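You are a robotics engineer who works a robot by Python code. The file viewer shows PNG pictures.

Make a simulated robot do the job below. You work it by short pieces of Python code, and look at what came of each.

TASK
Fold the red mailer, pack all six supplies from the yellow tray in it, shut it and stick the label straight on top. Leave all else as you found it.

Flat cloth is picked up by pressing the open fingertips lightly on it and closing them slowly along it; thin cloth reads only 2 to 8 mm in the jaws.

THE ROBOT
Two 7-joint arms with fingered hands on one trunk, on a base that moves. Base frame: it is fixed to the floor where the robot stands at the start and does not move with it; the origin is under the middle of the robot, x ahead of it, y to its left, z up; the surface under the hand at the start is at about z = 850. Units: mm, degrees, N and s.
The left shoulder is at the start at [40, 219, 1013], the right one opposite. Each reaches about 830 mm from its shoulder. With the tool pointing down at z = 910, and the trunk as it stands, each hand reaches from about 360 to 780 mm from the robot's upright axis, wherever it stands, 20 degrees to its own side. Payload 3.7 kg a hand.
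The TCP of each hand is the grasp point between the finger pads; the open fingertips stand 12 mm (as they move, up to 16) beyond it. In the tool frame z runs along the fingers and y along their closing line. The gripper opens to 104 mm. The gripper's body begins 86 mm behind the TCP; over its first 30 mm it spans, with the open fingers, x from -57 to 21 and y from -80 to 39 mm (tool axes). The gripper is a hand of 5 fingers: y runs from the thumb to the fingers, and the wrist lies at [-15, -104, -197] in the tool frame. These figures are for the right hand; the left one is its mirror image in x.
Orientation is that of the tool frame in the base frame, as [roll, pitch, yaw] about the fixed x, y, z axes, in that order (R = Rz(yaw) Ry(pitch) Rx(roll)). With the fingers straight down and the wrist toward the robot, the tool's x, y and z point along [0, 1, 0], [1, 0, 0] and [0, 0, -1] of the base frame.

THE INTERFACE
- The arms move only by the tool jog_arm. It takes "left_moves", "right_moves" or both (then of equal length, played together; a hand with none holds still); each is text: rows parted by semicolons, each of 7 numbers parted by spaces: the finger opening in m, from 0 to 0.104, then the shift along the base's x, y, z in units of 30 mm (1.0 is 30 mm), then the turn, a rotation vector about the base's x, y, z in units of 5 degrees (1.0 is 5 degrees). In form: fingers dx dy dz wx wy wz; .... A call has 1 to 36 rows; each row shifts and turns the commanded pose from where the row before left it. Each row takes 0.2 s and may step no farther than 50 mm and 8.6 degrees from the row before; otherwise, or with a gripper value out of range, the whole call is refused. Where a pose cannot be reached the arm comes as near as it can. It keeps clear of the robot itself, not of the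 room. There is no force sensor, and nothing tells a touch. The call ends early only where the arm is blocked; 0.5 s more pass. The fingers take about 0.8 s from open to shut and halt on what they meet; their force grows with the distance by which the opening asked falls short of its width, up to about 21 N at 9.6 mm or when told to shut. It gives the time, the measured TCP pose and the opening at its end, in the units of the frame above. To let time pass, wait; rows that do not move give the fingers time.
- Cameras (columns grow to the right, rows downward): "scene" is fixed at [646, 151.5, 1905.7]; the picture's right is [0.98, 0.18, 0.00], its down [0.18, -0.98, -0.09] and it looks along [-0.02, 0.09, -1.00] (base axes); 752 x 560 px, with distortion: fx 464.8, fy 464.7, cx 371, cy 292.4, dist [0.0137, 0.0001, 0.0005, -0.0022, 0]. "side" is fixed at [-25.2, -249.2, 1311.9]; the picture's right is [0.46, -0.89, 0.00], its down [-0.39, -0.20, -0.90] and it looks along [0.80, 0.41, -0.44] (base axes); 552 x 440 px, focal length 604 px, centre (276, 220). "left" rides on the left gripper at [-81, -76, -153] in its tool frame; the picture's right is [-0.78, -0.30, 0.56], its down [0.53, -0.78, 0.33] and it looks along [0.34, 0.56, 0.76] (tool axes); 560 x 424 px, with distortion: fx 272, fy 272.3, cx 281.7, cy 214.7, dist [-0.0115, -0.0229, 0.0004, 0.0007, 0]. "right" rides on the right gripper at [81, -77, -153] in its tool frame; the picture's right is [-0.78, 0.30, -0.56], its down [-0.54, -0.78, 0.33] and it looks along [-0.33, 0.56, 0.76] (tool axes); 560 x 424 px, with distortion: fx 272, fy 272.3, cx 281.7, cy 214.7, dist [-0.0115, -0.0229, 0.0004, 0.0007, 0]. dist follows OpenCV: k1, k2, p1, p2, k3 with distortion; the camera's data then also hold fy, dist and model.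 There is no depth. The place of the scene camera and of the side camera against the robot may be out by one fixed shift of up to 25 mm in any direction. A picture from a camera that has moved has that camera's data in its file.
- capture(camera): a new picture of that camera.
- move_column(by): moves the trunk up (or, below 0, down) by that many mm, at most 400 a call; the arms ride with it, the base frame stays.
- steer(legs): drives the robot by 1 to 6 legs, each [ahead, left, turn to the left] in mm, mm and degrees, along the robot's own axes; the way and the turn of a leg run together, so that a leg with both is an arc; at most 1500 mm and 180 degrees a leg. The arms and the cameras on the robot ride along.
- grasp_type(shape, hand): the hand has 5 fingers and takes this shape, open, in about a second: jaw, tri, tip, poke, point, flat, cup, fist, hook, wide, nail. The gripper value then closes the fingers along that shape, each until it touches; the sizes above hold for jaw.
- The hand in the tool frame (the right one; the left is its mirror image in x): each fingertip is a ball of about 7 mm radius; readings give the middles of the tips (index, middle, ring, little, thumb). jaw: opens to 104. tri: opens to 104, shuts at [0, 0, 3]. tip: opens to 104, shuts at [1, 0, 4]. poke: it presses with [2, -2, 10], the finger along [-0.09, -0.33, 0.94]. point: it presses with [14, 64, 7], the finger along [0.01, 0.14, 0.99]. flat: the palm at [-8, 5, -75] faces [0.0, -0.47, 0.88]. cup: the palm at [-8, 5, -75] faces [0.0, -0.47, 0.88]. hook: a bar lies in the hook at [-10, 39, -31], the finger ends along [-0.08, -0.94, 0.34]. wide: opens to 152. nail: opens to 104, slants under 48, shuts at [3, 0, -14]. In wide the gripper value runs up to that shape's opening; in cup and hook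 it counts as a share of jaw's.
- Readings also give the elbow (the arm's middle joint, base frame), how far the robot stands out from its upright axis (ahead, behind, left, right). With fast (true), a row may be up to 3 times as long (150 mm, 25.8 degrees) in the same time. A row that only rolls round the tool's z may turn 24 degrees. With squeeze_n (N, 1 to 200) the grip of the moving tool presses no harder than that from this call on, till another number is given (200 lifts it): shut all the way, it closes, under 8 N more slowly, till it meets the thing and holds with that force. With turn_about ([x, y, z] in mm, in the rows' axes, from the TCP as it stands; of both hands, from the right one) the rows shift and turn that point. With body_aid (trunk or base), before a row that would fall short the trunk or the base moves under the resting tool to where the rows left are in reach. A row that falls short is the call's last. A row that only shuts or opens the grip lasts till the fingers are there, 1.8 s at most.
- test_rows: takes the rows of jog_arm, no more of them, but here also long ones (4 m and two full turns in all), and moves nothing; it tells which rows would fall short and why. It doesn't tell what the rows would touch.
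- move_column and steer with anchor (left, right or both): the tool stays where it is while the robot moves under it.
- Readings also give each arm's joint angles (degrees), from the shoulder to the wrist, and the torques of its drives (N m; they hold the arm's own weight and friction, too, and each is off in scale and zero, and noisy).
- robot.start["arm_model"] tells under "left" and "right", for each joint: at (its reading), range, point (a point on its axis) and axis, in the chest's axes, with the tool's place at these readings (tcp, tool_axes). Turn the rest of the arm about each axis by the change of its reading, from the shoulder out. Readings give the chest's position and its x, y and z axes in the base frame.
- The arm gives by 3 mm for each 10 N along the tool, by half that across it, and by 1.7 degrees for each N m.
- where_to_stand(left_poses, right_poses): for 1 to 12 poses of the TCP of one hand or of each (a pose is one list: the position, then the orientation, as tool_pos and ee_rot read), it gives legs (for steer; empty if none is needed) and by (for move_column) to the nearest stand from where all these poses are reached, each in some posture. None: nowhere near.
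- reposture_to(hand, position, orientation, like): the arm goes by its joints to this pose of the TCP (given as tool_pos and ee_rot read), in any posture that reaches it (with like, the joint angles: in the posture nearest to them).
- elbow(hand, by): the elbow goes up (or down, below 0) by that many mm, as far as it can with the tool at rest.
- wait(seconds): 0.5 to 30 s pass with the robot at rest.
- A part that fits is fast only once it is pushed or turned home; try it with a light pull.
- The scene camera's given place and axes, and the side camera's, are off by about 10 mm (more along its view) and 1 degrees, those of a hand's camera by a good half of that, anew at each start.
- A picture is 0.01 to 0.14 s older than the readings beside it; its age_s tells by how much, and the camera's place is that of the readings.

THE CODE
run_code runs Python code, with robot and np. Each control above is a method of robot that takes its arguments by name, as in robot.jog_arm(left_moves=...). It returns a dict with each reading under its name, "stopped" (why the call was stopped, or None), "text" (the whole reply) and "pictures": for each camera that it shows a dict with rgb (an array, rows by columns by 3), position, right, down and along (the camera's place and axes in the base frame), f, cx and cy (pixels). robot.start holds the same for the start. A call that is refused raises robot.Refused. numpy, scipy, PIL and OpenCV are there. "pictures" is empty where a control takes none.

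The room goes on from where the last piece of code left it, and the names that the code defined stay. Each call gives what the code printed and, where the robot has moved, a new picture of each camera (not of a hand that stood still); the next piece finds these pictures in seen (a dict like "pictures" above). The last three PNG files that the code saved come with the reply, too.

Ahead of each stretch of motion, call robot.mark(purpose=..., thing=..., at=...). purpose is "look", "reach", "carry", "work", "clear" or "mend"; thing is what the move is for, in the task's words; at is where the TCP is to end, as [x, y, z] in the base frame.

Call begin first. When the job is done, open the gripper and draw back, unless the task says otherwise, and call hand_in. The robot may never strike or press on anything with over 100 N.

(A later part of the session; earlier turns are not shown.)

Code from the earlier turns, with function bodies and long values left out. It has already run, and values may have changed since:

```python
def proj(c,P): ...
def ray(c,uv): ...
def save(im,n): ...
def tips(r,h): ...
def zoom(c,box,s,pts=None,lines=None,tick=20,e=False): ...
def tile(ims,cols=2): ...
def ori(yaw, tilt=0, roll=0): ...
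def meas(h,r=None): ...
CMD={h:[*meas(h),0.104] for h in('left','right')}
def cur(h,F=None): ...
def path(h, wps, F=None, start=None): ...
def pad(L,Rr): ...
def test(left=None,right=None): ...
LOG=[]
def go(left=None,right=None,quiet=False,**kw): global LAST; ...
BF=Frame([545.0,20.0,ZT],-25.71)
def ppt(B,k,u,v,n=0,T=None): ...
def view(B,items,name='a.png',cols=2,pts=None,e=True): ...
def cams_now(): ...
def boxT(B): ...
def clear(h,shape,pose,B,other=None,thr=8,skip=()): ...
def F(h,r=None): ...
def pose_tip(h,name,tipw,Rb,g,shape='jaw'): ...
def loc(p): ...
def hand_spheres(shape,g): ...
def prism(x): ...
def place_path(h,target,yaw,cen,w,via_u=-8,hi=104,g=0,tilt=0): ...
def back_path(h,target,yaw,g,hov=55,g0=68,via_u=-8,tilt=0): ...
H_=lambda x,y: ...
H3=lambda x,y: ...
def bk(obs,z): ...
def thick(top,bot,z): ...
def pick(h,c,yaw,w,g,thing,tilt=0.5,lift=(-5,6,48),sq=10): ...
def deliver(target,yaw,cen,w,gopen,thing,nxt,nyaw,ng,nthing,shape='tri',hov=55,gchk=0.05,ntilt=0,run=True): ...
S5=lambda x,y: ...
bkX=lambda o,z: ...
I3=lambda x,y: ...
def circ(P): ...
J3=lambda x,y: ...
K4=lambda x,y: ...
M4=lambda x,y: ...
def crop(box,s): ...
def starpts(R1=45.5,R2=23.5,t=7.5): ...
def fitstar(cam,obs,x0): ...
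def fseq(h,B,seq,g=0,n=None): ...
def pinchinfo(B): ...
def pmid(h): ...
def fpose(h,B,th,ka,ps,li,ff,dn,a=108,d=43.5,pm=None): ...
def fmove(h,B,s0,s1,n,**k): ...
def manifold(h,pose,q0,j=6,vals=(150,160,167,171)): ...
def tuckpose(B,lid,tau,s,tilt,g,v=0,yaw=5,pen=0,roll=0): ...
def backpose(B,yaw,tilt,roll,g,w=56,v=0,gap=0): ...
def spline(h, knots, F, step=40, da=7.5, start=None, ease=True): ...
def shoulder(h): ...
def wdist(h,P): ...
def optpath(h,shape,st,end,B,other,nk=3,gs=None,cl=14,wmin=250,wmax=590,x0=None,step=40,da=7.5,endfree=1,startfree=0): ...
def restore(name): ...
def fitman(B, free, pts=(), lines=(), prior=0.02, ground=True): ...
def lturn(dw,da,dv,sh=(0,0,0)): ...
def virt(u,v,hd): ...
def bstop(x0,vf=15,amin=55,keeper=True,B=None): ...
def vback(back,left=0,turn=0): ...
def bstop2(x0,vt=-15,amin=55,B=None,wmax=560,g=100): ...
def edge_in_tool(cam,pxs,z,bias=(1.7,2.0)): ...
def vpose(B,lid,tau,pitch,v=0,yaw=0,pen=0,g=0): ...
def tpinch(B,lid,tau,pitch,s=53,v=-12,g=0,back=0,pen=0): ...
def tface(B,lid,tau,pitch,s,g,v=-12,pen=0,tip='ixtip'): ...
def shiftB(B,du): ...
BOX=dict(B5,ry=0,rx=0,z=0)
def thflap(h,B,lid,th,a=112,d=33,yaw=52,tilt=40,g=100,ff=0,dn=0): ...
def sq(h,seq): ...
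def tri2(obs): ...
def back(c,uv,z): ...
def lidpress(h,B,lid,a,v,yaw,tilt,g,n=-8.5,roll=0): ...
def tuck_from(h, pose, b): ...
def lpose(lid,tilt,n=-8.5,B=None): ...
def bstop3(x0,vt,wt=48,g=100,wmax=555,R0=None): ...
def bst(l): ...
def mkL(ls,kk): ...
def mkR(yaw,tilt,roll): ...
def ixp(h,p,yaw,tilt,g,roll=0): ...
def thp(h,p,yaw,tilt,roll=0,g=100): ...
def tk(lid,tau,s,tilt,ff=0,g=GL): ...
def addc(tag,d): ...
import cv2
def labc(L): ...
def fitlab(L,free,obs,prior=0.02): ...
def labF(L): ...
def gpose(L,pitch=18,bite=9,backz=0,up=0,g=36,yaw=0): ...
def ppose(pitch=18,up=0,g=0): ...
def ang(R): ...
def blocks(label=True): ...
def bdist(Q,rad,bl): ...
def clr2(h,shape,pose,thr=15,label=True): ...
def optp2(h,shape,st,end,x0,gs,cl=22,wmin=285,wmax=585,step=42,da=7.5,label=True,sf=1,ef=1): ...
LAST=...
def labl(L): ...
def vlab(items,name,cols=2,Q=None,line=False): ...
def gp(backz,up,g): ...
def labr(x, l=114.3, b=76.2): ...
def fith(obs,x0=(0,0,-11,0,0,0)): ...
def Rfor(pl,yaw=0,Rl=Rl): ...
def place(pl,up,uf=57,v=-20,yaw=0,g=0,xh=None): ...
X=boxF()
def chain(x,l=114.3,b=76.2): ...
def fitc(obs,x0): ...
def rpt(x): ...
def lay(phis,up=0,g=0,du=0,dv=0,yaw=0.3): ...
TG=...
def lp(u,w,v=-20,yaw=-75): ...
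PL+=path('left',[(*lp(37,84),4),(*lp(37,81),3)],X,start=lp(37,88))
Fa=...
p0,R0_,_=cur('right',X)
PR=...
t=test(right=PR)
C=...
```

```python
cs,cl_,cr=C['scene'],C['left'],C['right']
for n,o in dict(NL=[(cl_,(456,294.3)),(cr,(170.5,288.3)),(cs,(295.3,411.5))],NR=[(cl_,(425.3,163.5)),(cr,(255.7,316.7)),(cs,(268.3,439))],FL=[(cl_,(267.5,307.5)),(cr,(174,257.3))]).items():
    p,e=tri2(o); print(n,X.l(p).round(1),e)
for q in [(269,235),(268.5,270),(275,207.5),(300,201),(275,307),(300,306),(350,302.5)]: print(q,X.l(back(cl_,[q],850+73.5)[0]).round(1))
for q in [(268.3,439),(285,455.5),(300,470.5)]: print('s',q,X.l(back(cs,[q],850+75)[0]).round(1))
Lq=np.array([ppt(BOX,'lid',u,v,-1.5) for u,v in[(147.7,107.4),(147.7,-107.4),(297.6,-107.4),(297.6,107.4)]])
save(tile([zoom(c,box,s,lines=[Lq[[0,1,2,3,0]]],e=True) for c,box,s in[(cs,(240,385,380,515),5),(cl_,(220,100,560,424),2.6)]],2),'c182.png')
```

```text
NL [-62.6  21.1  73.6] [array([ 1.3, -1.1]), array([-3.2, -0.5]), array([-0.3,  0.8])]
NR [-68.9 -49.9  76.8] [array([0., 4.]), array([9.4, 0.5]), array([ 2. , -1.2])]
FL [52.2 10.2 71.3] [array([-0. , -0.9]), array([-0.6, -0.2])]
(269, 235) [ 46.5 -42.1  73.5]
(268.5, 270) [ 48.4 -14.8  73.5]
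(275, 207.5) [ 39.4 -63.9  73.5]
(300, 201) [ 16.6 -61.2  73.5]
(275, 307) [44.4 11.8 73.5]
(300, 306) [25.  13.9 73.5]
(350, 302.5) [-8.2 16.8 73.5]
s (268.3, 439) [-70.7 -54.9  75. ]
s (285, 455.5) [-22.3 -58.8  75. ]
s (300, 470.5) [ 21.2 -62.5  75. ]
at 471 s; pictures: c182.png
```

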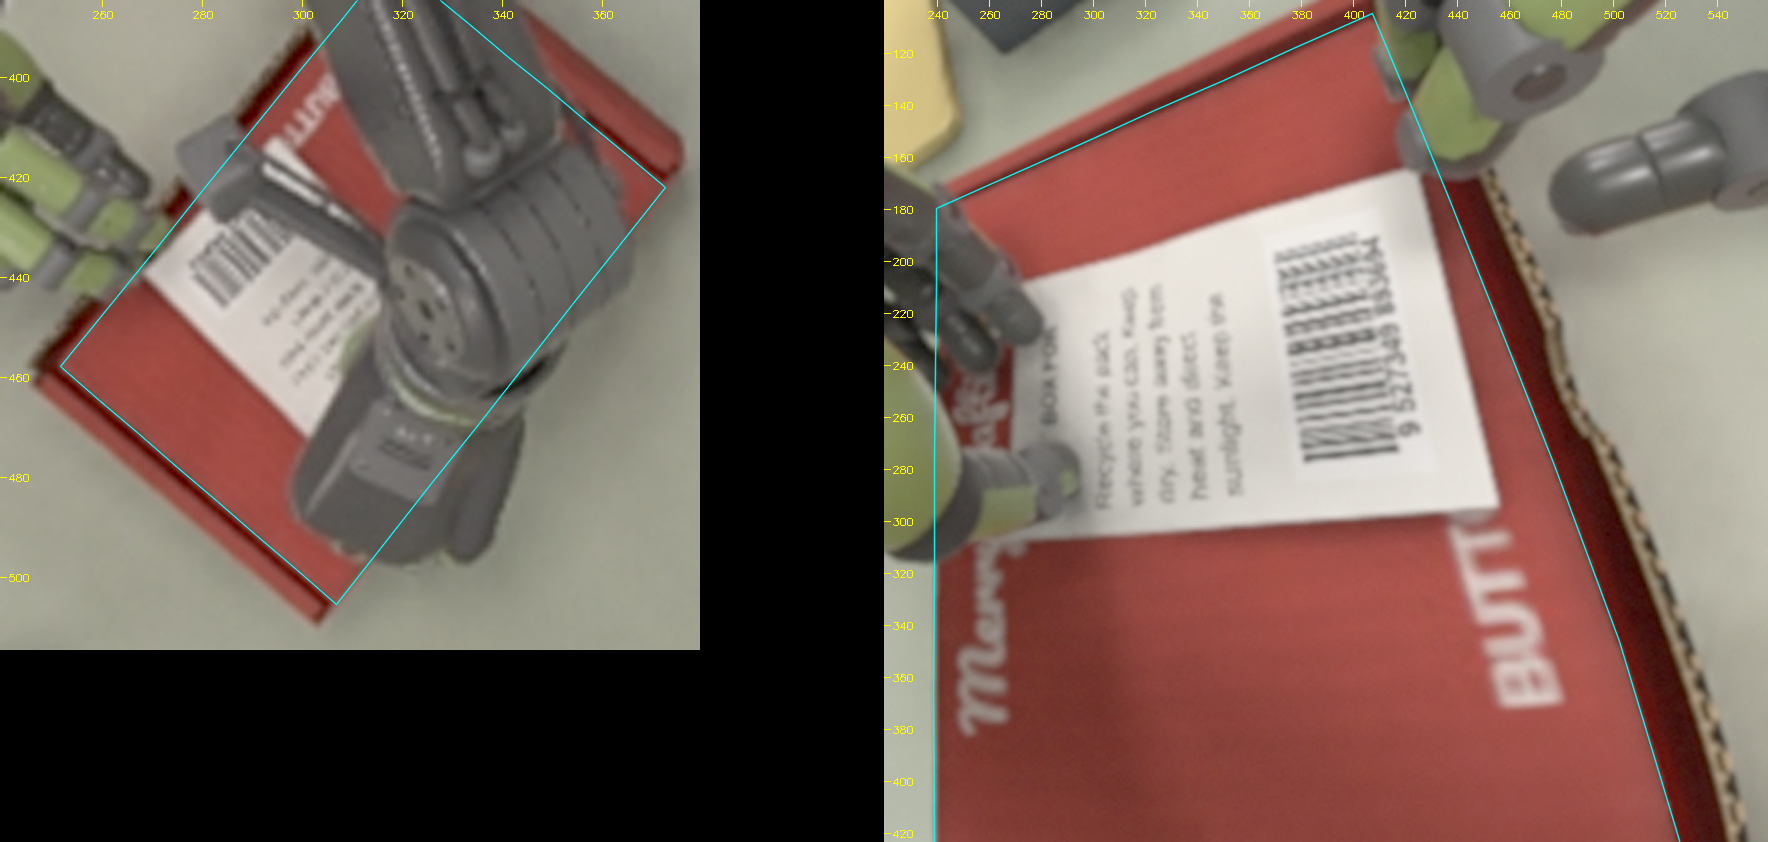

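```python
PL=path('left',[(*lp(36.5,83.5,-21.5),3),(*lp(41,84,-20.5,-72.8),2.5,1.2),(*lp(46.5,84,-19.2,-70.2),2.5,1.2)],X)
print(len(PL))
robot.mark(purpose='mend',thing='label',at=PL[-1][0].tolist())
go(left=PL); print(X.l(tips(LAST,'left')).round(1).tolist(),F('left')-Fa)
C=cams_now()
save(tile([zoom(c,box,s,lines=[TG[[0,1,2,3,0]]],e=True) for c,box,s in[(C['right'],(130,200,310,340),4.4),(C['left'],(230,130,500,360),3.8)]],2),'c183.png')
```

```text
6
t 472.4
left tcp [ 112.8 -112.2   85.7] err [-3.9 -0.5  1.7] [-0.1  0.3 -0.2] g 33.8 q [ 84.   8. -99.  61. 122. -52. -55.]
right tcp [ -19.4 -112.7  116.6] err [ 2.1 -0.5  2.8] [ 0.  -0.3  0.6] g 25.9 q [ -1.  -1. -60. 105.  80.  86. -97.]
[[43.2, -42.0, 82.1], [59.8, -37.0, 82.5], [75.7, -32.3, 86.1], [90.5, -28.7, 98.3], [34.0, 5.0, 82.2]] [ 2.3 -0.1 -5.5]
at 472 s; pictures: scene, left, side
```

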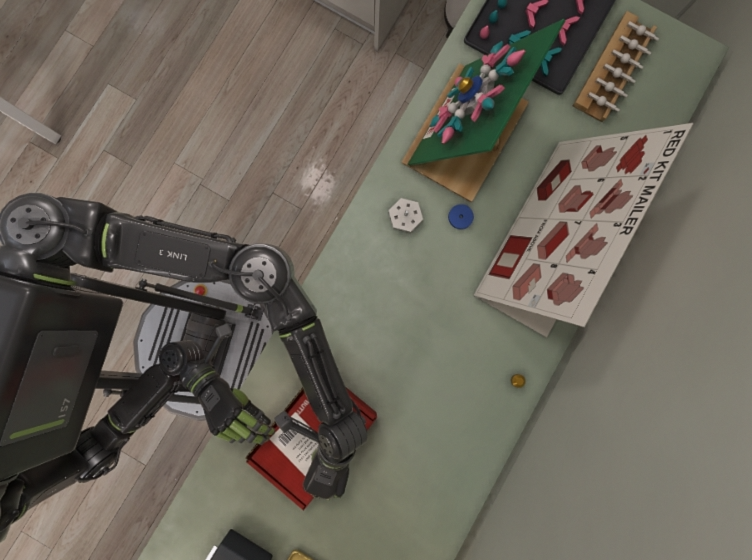

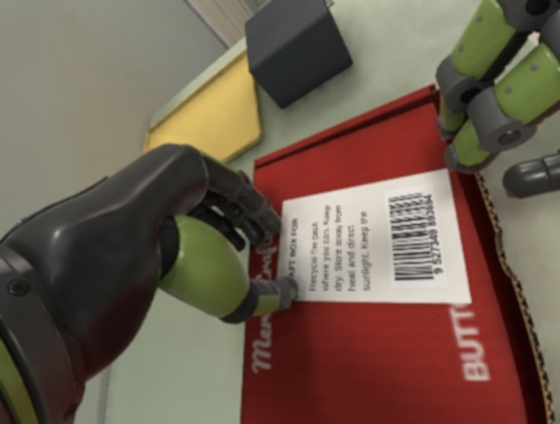

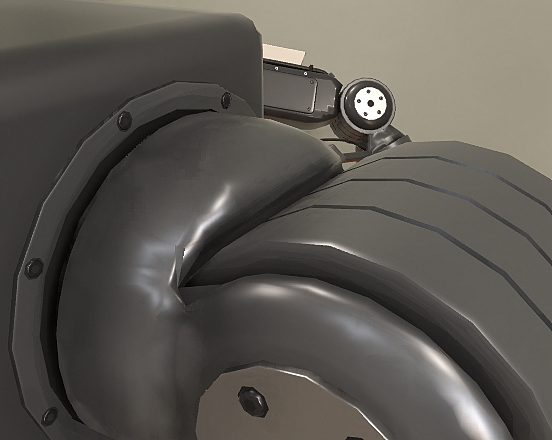

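```python
cs,cl_,cr=C['scene'],C['left'],C['right']
save(tile([zoom(c,box,s,lines=[TG[[0,1,2,3,0]],Lq[[0,1,2,3,0]]],e=True) for c,box,s in[(cl_,(230,130,520,360),4),(cs,(240,385,380,515),5.5)]],2),'c184.png')
view(None,[(cr,(100,220,300,350),7)],'c185.png',1)
```

```text
at 472 s; pictures: c185.png
```

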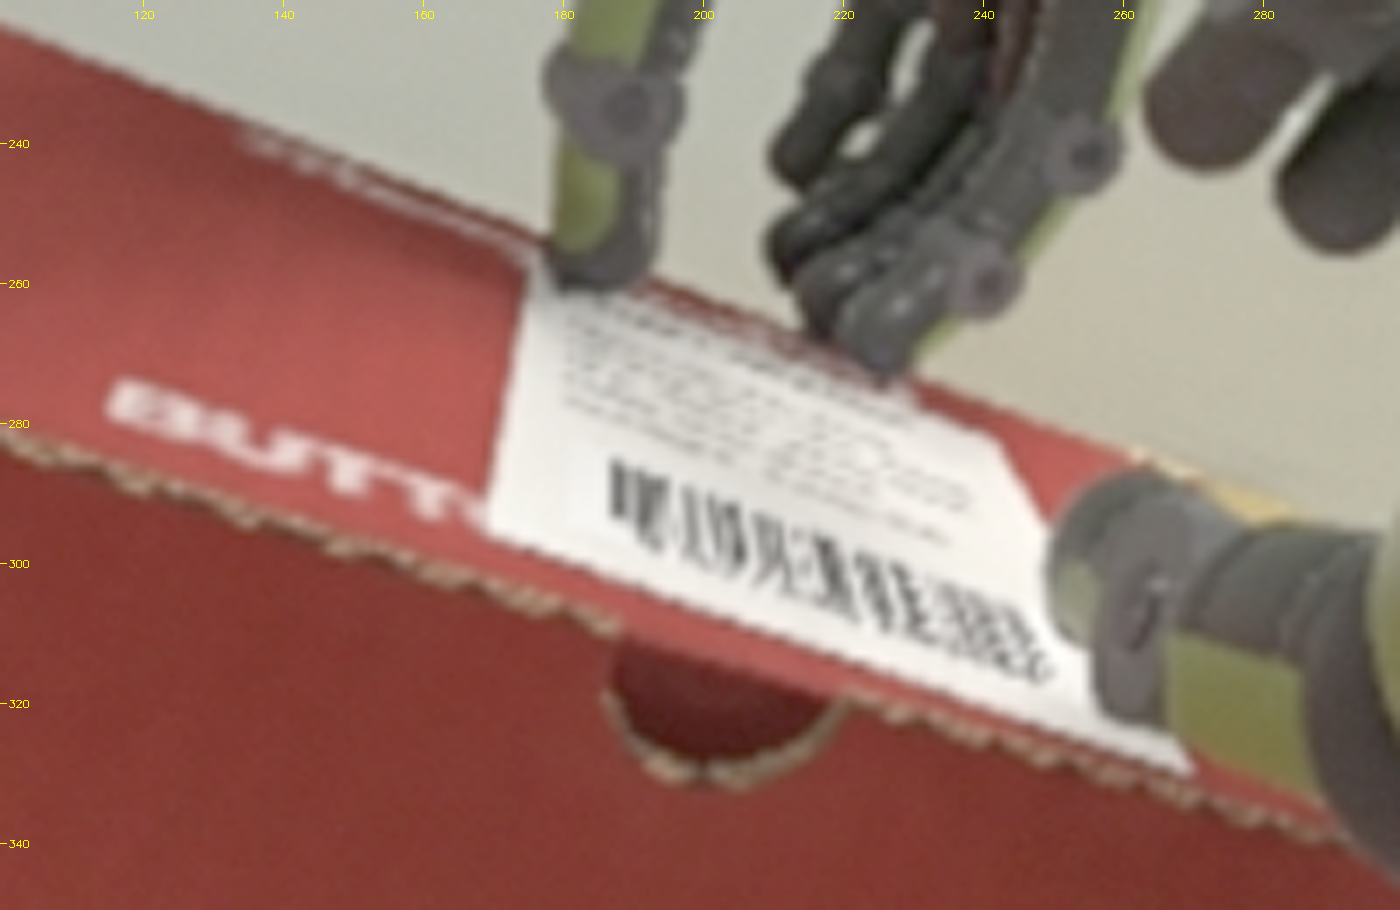

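View /workdir/runs/start0/c184.png

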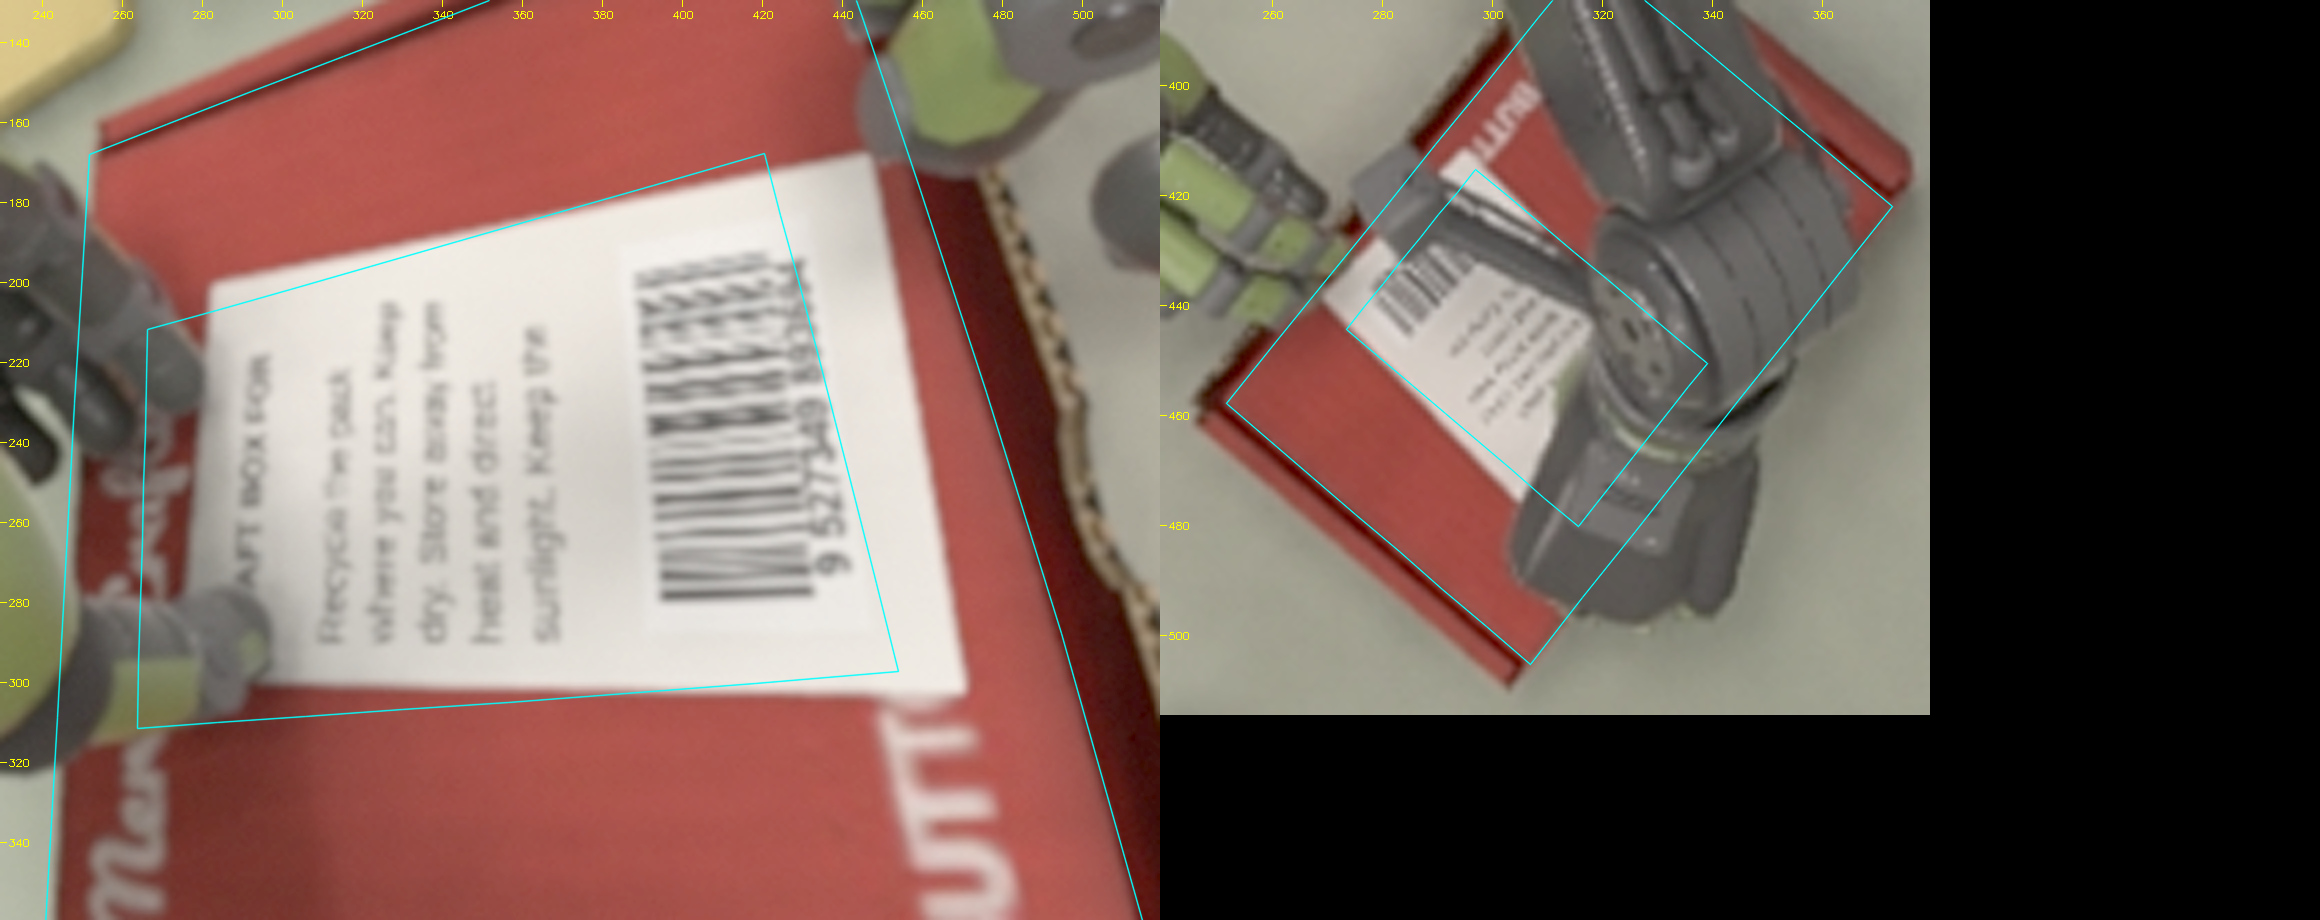

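```python
def lidpt(c,q,B=None,n=-1.8):
    R,t=boxT(BOX if B is None else B)['lid']; o=(np.array(c['position'])-t)@R; d=ray(c,q)[0]@R; p=o+d*(n-o[2])/d[2]
    return np.array([222.65-p[0],p[1]])   # u from the lid's middle (toward the hinge +), v
for n,q in dict(FR=(282,199.7),NR=(447.3,167.3),NL=(471.3,302.7),far=(276,272),left=(300,300.7),lidBR=(254.5,168.5),lidback=(245,340),lidfront=(490,280),lidfront2=(459,180),lidright=(340,136)).items(): print(n,lidpt(cl_,q).round(1))
for n,q in dict(FL=(175.3,257),FR=(241.5,282),NR=(270.3,330),NL=(168.8,295.8)).items(): print('r',n,lidpt(cr,q).round(1))
def rect(c,n=-1.8,s=5):
    u=np.arange(85,-85,-1/s); v=np.arange(120,-120,-1/s); U,V=np.meshgrid(u,v,indexing='ij'); R,t=boxT(BOX)['lid']
    P=np.c_[222.65-U.ravel(),V.ravel(),np.full(U.size,n)]@R.T+t; uv=np.nan_to_num(proj(c,P),nan=-10).astype(np.float32).reshape(*U.shape,2)
    im=cv2.remap(c['rgb'],uv[...,0],uv[...,1],cv2.INTER_CUBIC); im=(255*(im/255.)**0.6).astype(np.uint8)
    f=lambda u,v:(int((120-v)*s),int((85-u)*s))
    cv2.rectangle(im,f(75,107.4),f(-75,-107.4),(0,255,255),1); cv2.rectangle(im,f(57.1,18.1),f(-57.1,-58.1),(0,255,0),1); return im
save(rect(cl_),'c186.png')
```

```text
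FR [ 42.2 -64.9]
NR [-70.7 -54. ]
NL [-63.8  21.1]
far [47.2 -8. ]
left [28.5 12.9]
lidBR [  71.6 -105.5]
lidback [72.1 35.9]
lidfront [-73.9  11.5]
lidfront2 [-74.2 -44.2]
lidright [ -10.  -105.4]
r FL [42.8 10.9]
r FR [ 41.1 -65.8]
r NR [-73.4 -54.9]
r NL [-67.9  20.1]
at 472 s; pictures: c186.png
```

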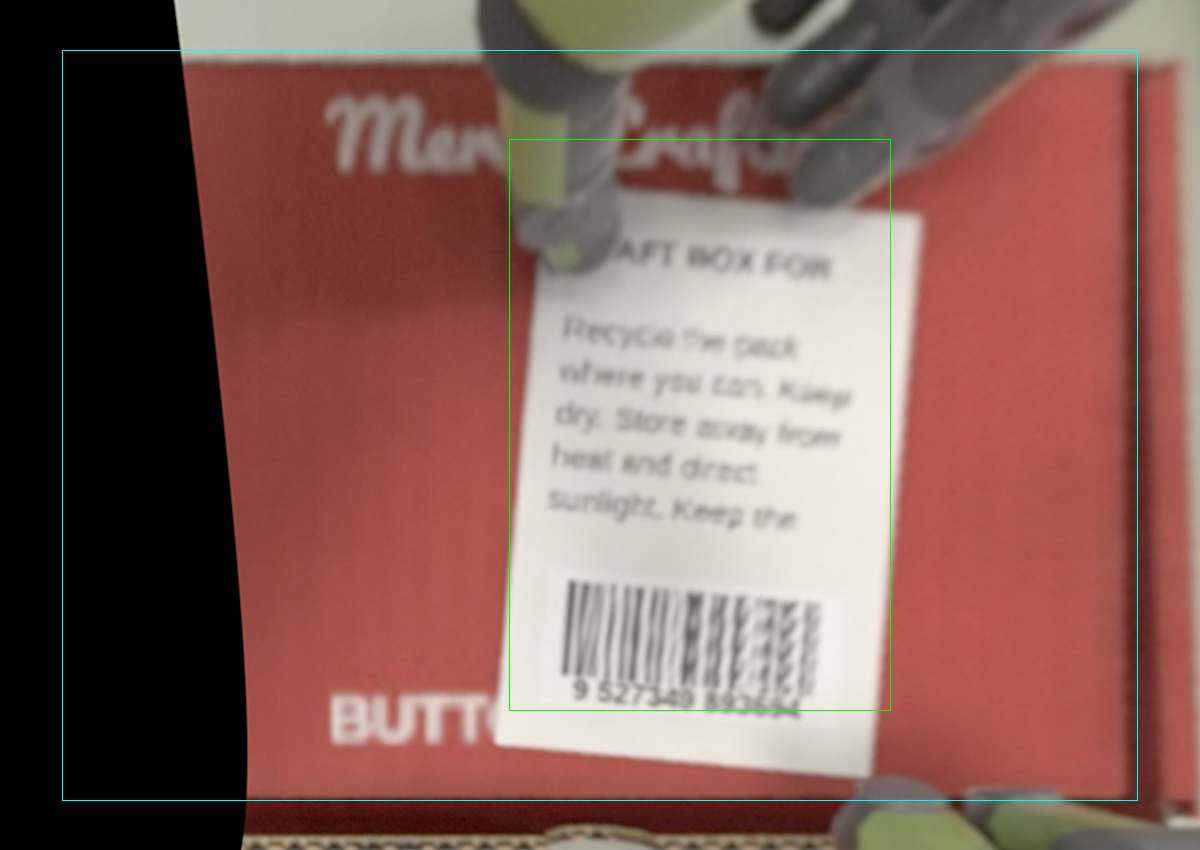

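```python
for g in(30,50,70,100):
    Sp_,nm_=hand_spheres('jaw',g); print(g,{n:Sp_[nm_.index(n),1:3].round().tolist() for n in('ix1','ix2','ixtip','th1','th2','thtip')})
def ld(u,v,yaw,w,g=72): return (np.array([u,v,w],float),ori(yaw,2.8),g)
PL=spline('left',[(np.array([44,-19,97.]),ori(-66,2),36),(np.array([20,-20,104.]),ori(-38,2.4),56),ld(-7,-22,-8,96)],X,step=22,da=7.5,ease=False)
PL+=path('left',[(*ld(-9.3,-21.9,-5.2,87),9),(*ld(-9.3,-21.9,-5.2,83.5),4),(*ld(-9.3,-21.9,-5.2,81),3)],X,start=loc(PL[-1]))
def rh(w,tilt=47,g=64,u=-56,v=-80): 
    p,R,g_=pose_tip('right','ixtip',X.w([u,v,w]),ori(0,tilt),g,'tri'); return (p-BF.R@np.array([2,-1.5,1.5]),R,g_)
PR=spline('right',[loc(rh(128,58,40,-76,-48)),loc(rh(104,50,60,-62,-76)),loc(rh(86))],X,step=22,da=5,ease=False)+[rh(80),rh(76.5),rh(74.5)]
PL,PR=pad(PL,PR)
for i in range(len(PL)):
    print(i,X.l(PL[i][0]).round(),clear('left','jaw',PL[i],BOX,other=('right','tri',PR[i]),thr=14),'|',X.l(PR[i][0]).round(),clear('right','tri',PR[i],BOX,thr=10))
print(wdist('right',PR)); t=test(left=PL,right=PR)
```

```text
30 {'ix1': [39.0, -36.0], 'ix2': [32.0, -11.0], 'ixtip': [22.0, 4.0], 'th1': [-42.0, -54.0], 'th2': [-35.0, -18.0], 'thtip': [-22.0, 3.0]}
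50 {'ix1': [40.0, -36.0], 'ix2': [37.0, -11.0], 'ixtip': [32.0, 4.0], 'th1': [-42.0, -53.0], 'th2': [-39.0, -18.0], 'thtip': [-32.0, 3.0]}
70 {'ix1': [41.0, -37.0], 'ix2': [43.0, -12.0], 'ixtip': [42.0, 4.0], 'th1': [-43.0, -53.0], 'th2': [-44.0, -18.0], 'thtip': [-42.0, 3.0]}
100 {'ix1': [42.0, -38.0], 'ix2': [51.0, -12.0], 'ixtip': [57.0, 4.0], 'th1': [-45.0, -53.0], 'th2': [-51.0, -17.0], 'thtip': [-58.0, 3.0]}
0 [ 42. -19. 102.] {} | [-94. -40. 112.] {}
1 [ 37. -19. 110.] {} | [-95. -53. 106.] {}
2 [ 31. -19. 111.] {} | [-94. -69.  95.] {}
3 [ 25. -20. 107.] {} | [-91. -82.  78.] {}
4 [ 18. -20. 103.] {} | [-87. -87.  58.] {'lid': (8, 'midtip')}
5 [ 11. -21. 100.] {} | [-87. -87.  52.] {'lid': (2, 'midtip'), 'dR': (8, 'midtip'), 'sR': (10, 'midtip'), 'iR': (9, 'midtip')}
6 [  5. -21.  98.] {} | [-87. -87.  49.] {'lid': (-2, 'midtip'), 'tuck': (8, 'ix2'), 'dR': (6, 'midtip'), 'sR': (9, 'midtip'), 'iR': (8, 'midtip')}
7 [ -1. -22.  97.] {} | [-87. -87.  47.] {'fw': (10, 'ix2'), 'lid': (-4, 'midtip'), 'tuck': (7, 'ix2'), 'dR': (5, 'midtip'), 'sR': (9, 'midtip'), 'iR': (7, 'midtip'), 'table': (9, 'thtip')}
8 [ -7. -22.  96.] {'lid': (14, 'thtip')} | [-87. -87.  47.] {'fw': (10, 'ix2'), 'lid': (-4, 'midtip'), 'tuck': (7, 'ix2'), 'dR': (5, 'midtip'), 'sR': (9, 'midtip'), 'iR': (7, 'midtip'), 'table': (9, 'thtip')}
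9 [ -8. -22.  92.] {'lid': (9, 'thtip')} | [-87. -87.  47.] {'fw': (10, 'ix2'), 'lid': (-4, 'midtip'), 'tuck': (7, 'ix2'), 'dR': (5, 'midtip'), 'sR': (9, 'midtip'), 'iR': (7, 'midtip'), 'table': (9, 'thtip')}
10 [ -9. -22.  87.] {'lid': (5, 'thtip')} | [-87. -87.  47.] {'fw': (10, 'ix2'), 'lid': (-4, 'midtip'), 'tuck': (7, 'ix2'), 'dR': (5, 'midtip'), 'sR': (9, 'midtip'), 'iR': (7, 'midtip'), 'table': (9, 'thtip')}
11 [ -9. -22.  84.] {'lid': (1, 'thtip')} | [-87. -87.  47.] {'fw': (10, 'ix2'), 'lid': (-4, 'midtip'), 'tuck': (7, 'ix2'), 'dR': (5, 'midtip'), 'sR': (9, 'midtip'), 'iR': (7, 'midtip'), 'table': (9, 'thtip')}
12 [ -9. -22.  81.] {'lid': (-1, 'thtip'), 'tuck': (14, 'thtip')} | [-87. -87.  47.] {'fw': (10, 'ix2'), 'lid': (-4, 'midtip'), 'tuck': (7, 'ix2'), 'dR': (5, 'midtip'), 'sR': (9, 'midtip'), 'iR': (7, 'midtip'), 'table': (9, 'thtip')}
[387, 369, 355, 347, 350, 354, 357, 358, 358, 358, 358, 358, 358]
13 rows: every row is in reach
left fingertips at the last pose, as now bent (base frame): [[565.0, -124.0, 926.0], [575.0, -110.0, 927.0], [585.0, -97.0, 931.0], [594.0, -86.0, 943.0], [528.0, -92.0, 925.0]]
right fingertips at the last pose, as now bent (base frame): [[472.0, -128.0, 911.0], [463.0, -144.0, 911.0], [401.0, -129.0, 930.0], [391.0, -136.0, 934.0], [441.0, -122.0, 880.0]]
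at 472 s; pictures: scene, side
```

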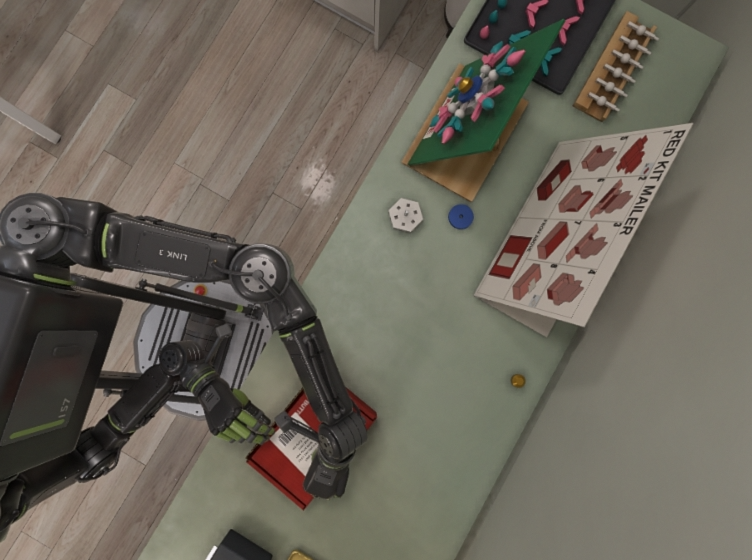

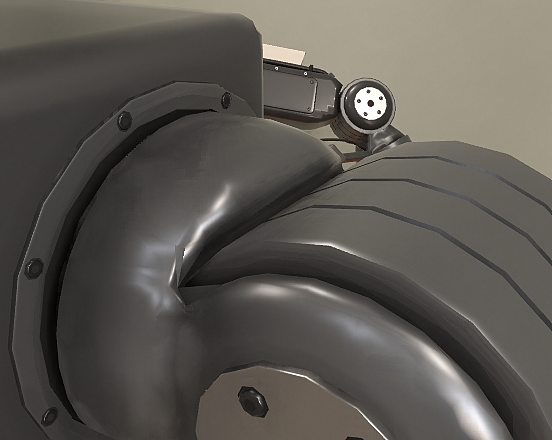

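```python
def ld(u,v,yaw,w,g=80): return (np.array([u,v,w],float),ori(yaw,2.8),g)
PL=path('left',[(np.array([45,-19,95.]),ori(-68,2),34,12)],X)
PL+=spline('left',[(np.array([20,-20,102.]),ori(-38,2.4),60),ld(-7.5,-22,-8,95)],X,step=22,da=7.5,ease=False,start=loc(PL[-1]))
PL+=path('left',[(*ld(-9.3,-21.9,-5.2,87),9),(*ld(-9.3,-21.9,-5.2,83.5),4),(*ld(-9.3,-21.9,-5.2,81.3),3)],X,start=loc(PL[-1]))
def rh(w,tilt=45,g=62,u=-56,v=-77): 
    p,R,g_=pose_tip('right','ixtip',X.w([u,v,w]),ori(0,tilt),g,'tri'); return (p-BF.R@np.array([2,-1.5,1.5]),R,g_)
PR=spline('right',[loc(rh(128,58,40,-76,-48)),loc(rh(104,49,58,-62,-73)),loc(rh(87))],X,step=22,da=5,ease=False)+[rh(80.5),rh(76.5),rh(74)]
PL,PR=pad(PL,PR)
for i in range(len(PL)):
    print(i,X.l(PL[i][0]).round(),clear('left','jaw',PL[i],BOX,other=('right','tri',PR[i]),thr=8),'|',clear('right','tri',PR[i],BOX,thr=7))
t=test(left=PL,right=PR)
if 'every row' in t:
    Fb=F('right')
    robot.mark(purpose='mend',thing='label',at=PL[-1][0].tolist())
    go(left=PL,right=PR,squeeze_n=20); print(X.l(tips(LAST,'left')).round(1).tolist(),F('left')-Fa); print(X.l(tips(LAST,'right')).round(1).tolist(),F('right')-Fb)
    C=cams_now(); save(tile([rect(C['left'],s=4),rect(C['scene'],s=4)],2),'c187.png')
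```

```text
0 [ 45. -19.  95.] {} | {}
1 [ 40. -19.  97.] {} | {}
2 [ 34. -19.  99.] {} | {}
3 [ 29. -20. 101.] {} | {}
4 [ 23. -20. 102.] {} | {}
5 [ 17. -20. 102.] {} | {'lid': (2, 'midtip')}
6 [ 11. -21. 101.] {} | {'lid': (-2, 'midtip')}
7 [  5. -21.  99.] {} | {'lid': (-4, 'midtip'), 'tuck': (7, 'ix2')}
8 [ -1. -22.  97.] {} | {'lid': (-4, 'midtip'), 'tuck': (7, 'ix2')}
9 [ -8. -22.  95.] {} | {'lid': (-4, 'midtip'), 'tuck': (7, 'ix2')}
10 [ -9. -22.  87.] {'lid': (5, 'thtip')} | {'lid': (-4, 'midtip'), 'tuck': (7, 'ix2')}
11 [ -9. -22.  84.] {'lid': (1, 'thtip')} | {'lid': (-4, 'midtip'), 'tuck': (7, 'ix2')}
12 [ -9. -22.  81.] {'lid': (-1, 'thtip')} | {'lid': (-4, 'midtip'), 'tuck': (7, 'ix2')}
13 rows: every row is in reach
left fingertips at the last pose, as now bent (base frame): [[565.0, -123.0, 927.0], [575.0, -110.0, 927.0], [585.0, -97.0, 931.0], [594.0, -85.0, 943.0], [528.0, -92.0, 926.0]]
right fingertips at the last pose, as now bent (base frame): [[473.0, -126.0, 911.0], [465.0, -142.0, 911.0], [403.0, -126.0, 933.0], [393.0, -133.0, 937.0], [442.0, -119.0, 882.0]]
t 475.5
left tcp [  60.2 -112.5   82.5] err [-0.7 -1.3  1.2] [ 0.   0.3 -0. ] g 79.2 q [  97.   13. -115.  104.   47.  -52.   84.]
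right tcp [ -17.2 -169.5   51.1] err [ 3.4 -0.7  2.9] [ 0.2 -0.3  0.8] g 64.2 q [  -8.    9.  -54.  118.   99.   80. -108.]
[[37.0, -33.6, 79.9], [39.2, -16.7, 79.9], [39.6, 0.1, 84.3], [39.3, 13.9, 99.2], [-57.4, -18.9, 77.7]] [ 3.8 -1.2 -7.7]
[[-53.8, -74.5, 76.3], [-53.6, -92.4, 75.9], [-127.6, -110.5, 84.7], [-133.0, -120.6, 88.8], [-108.9, -84.6, 20.7]] [ 2.2  0.9 -3.1]
at 476 s; pictures: scene, right, left, side, c187.png
```

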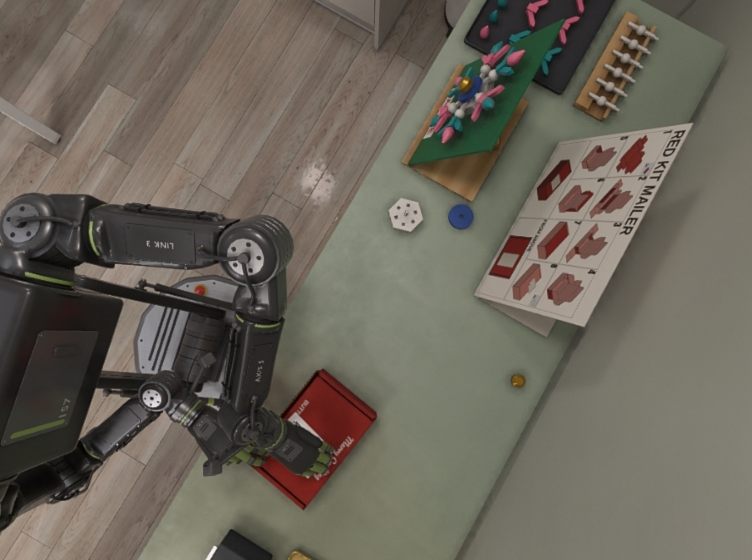

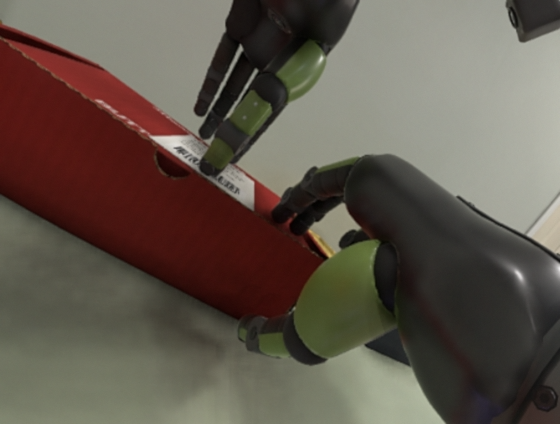

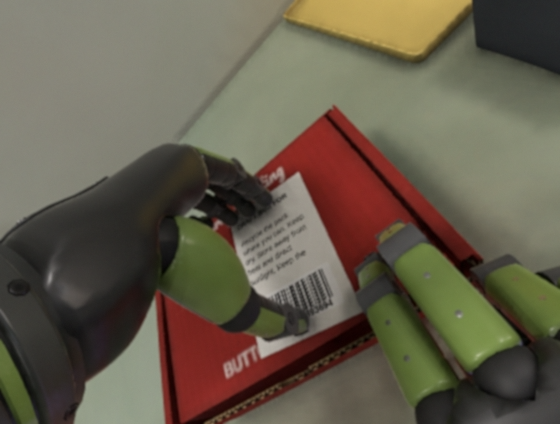

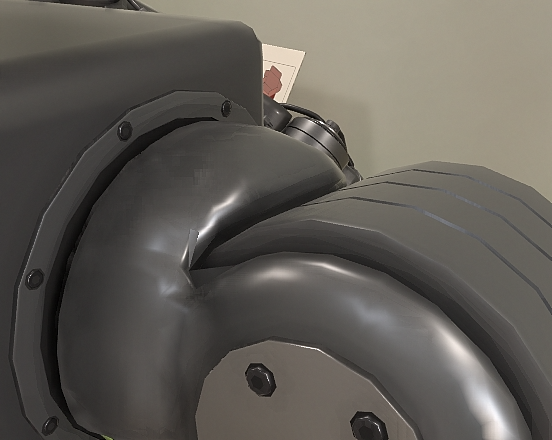

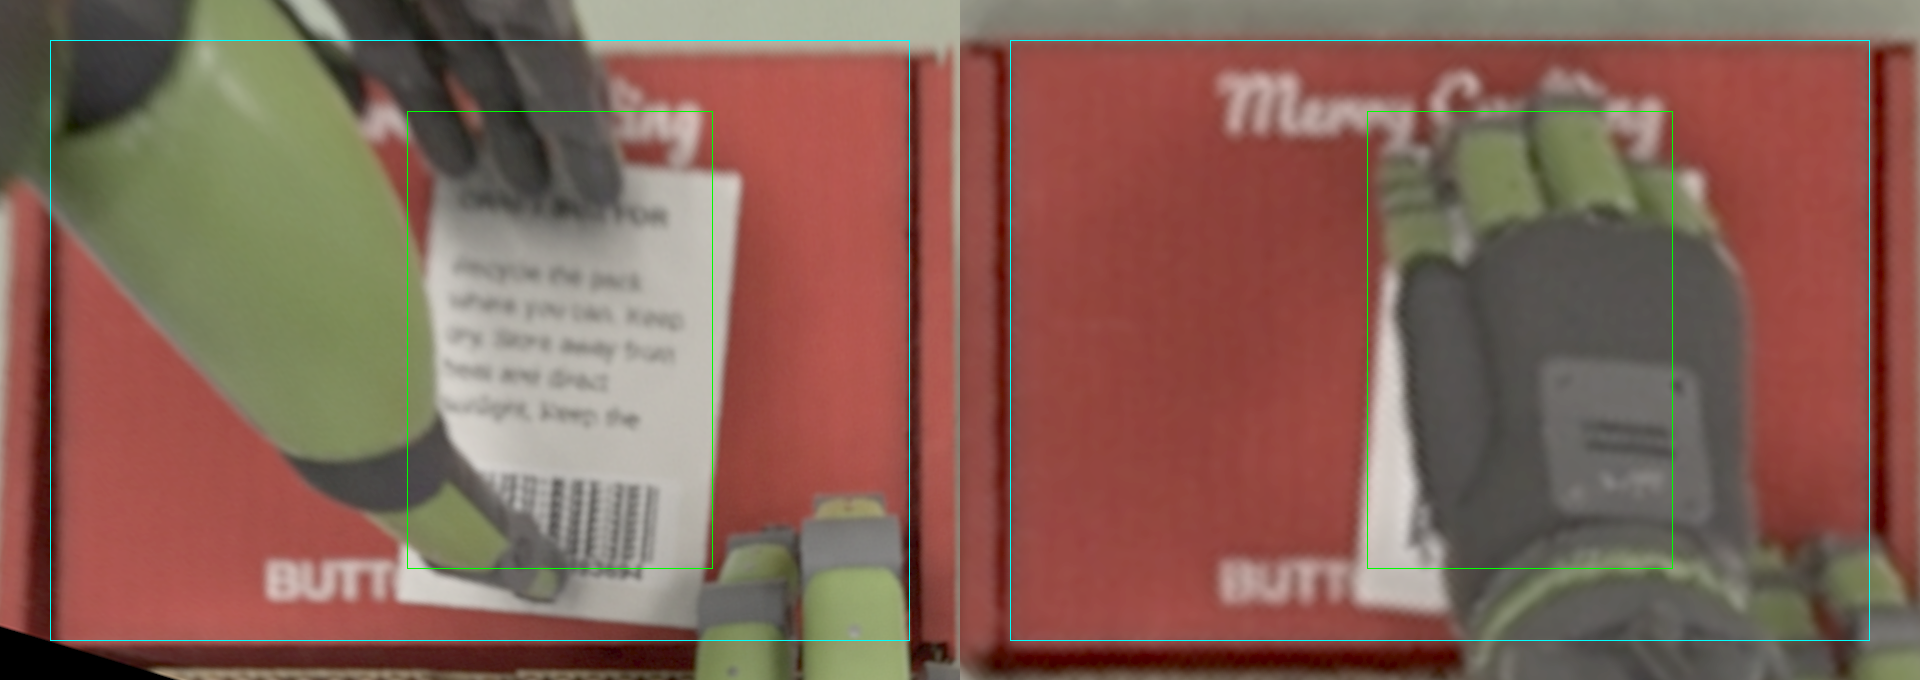

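```python
view(None,[(C['right'],(130,90,330,250),5.5),(C['left'],(215,160,315,260),8)],'c188.png',2); Cprev=C
```

```text
at 476 s; pictures: none, as the robot has not moved
```

View /workdir/runs/start0/c188.png

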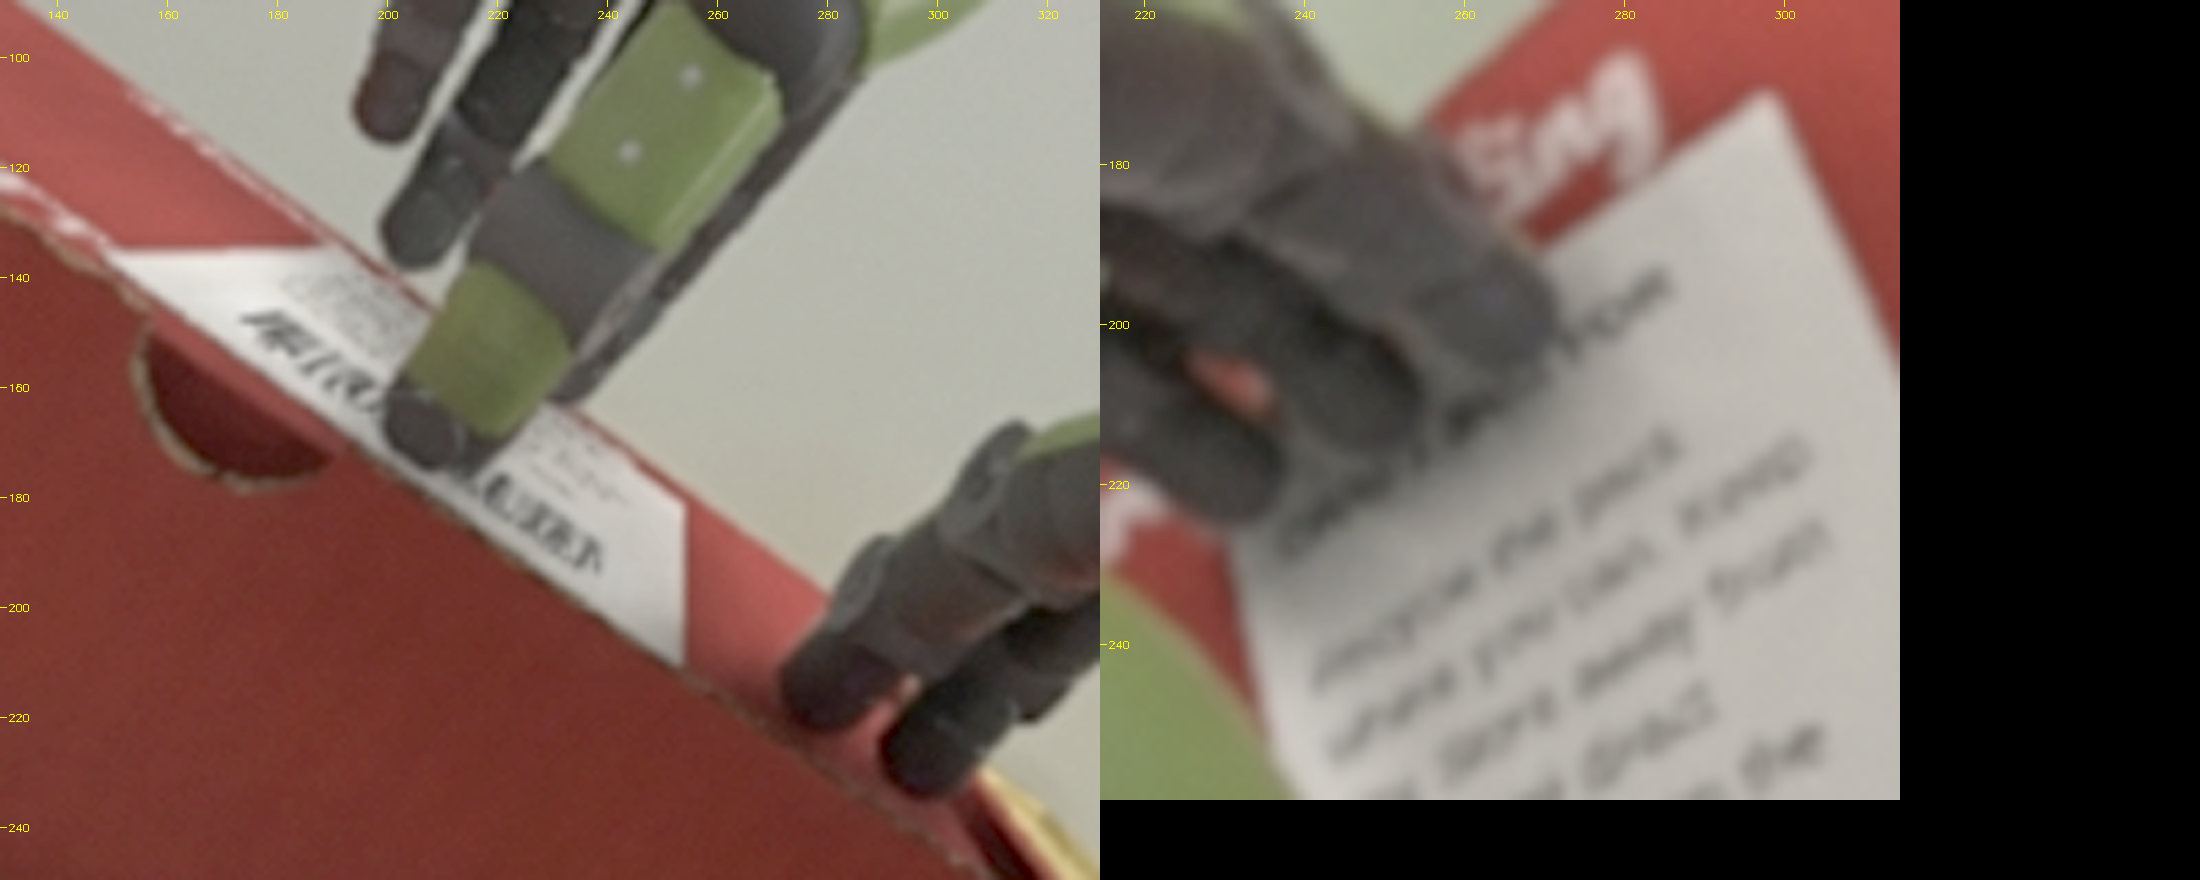

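```python
def ld(u,v,yaw,w,g=80,tilt=1.1): return (np.array([u,v,w],float),ori(yaw,tilt),g)
PL=path('left',[(*ld(-9.3,-21.9,-5.2,79.9),3),(*ld(-3.5,-20.5,-2.6,80.1),2.2,1.0),(*ld(2.8,-19,0.2,80.3),2.2,1.0)],X)
PR=[rh(73)]
robot.mark(purpose='mend',thing='label',at=PL[-1][0].tolist())
go(left=PL,right=PR); print(X.l(tips(LAST,'left')).round(1).tolist(),F('left')-Fa); print(X.l(tips(LAST,'right')).round(1).tolist(),F('right')-Fb)
C=cams_now(); save(tile([rect(C['left'],s=4),rect(C['scene'],s=4)],2),'c189.png')
```

```text
t 477.4
left tcp [  69.9 -112.    84.3] err [-3.2 -2.9  4. ] [-0.2 -0.7 -0.2] g 79.3 q [  96.   11. -114.  100.   49.  -55.   86.]
right tcp [ -16.7 -169.2   51.4] err [ 3.9 -0.4  4.2] [ 0.1 -0.7  0.7] g 62.8 q [  -8.    9.  -54.  118.   99.   79. -108.]
[[47.4, -28.3, 81.1], [48.1, -11.2, 81.1], [47.0, 5.6, 85.4], [45.6, 19.4, 100.3], [-47.9, -22.2, 80.1]] [  6.1  -0.6 -10.5]
[[-54.5, -74.7, 75.6], [-53.4, -92.1, 76.4], [-127.5, -110.1, 84.7], [-133.0, -120.2, 88.8], [-108.3, -84.2, 20.8]] [ 2.9 -0.3 -6.8]
at 477 s; pictures: scene, left, side, c189.png
```

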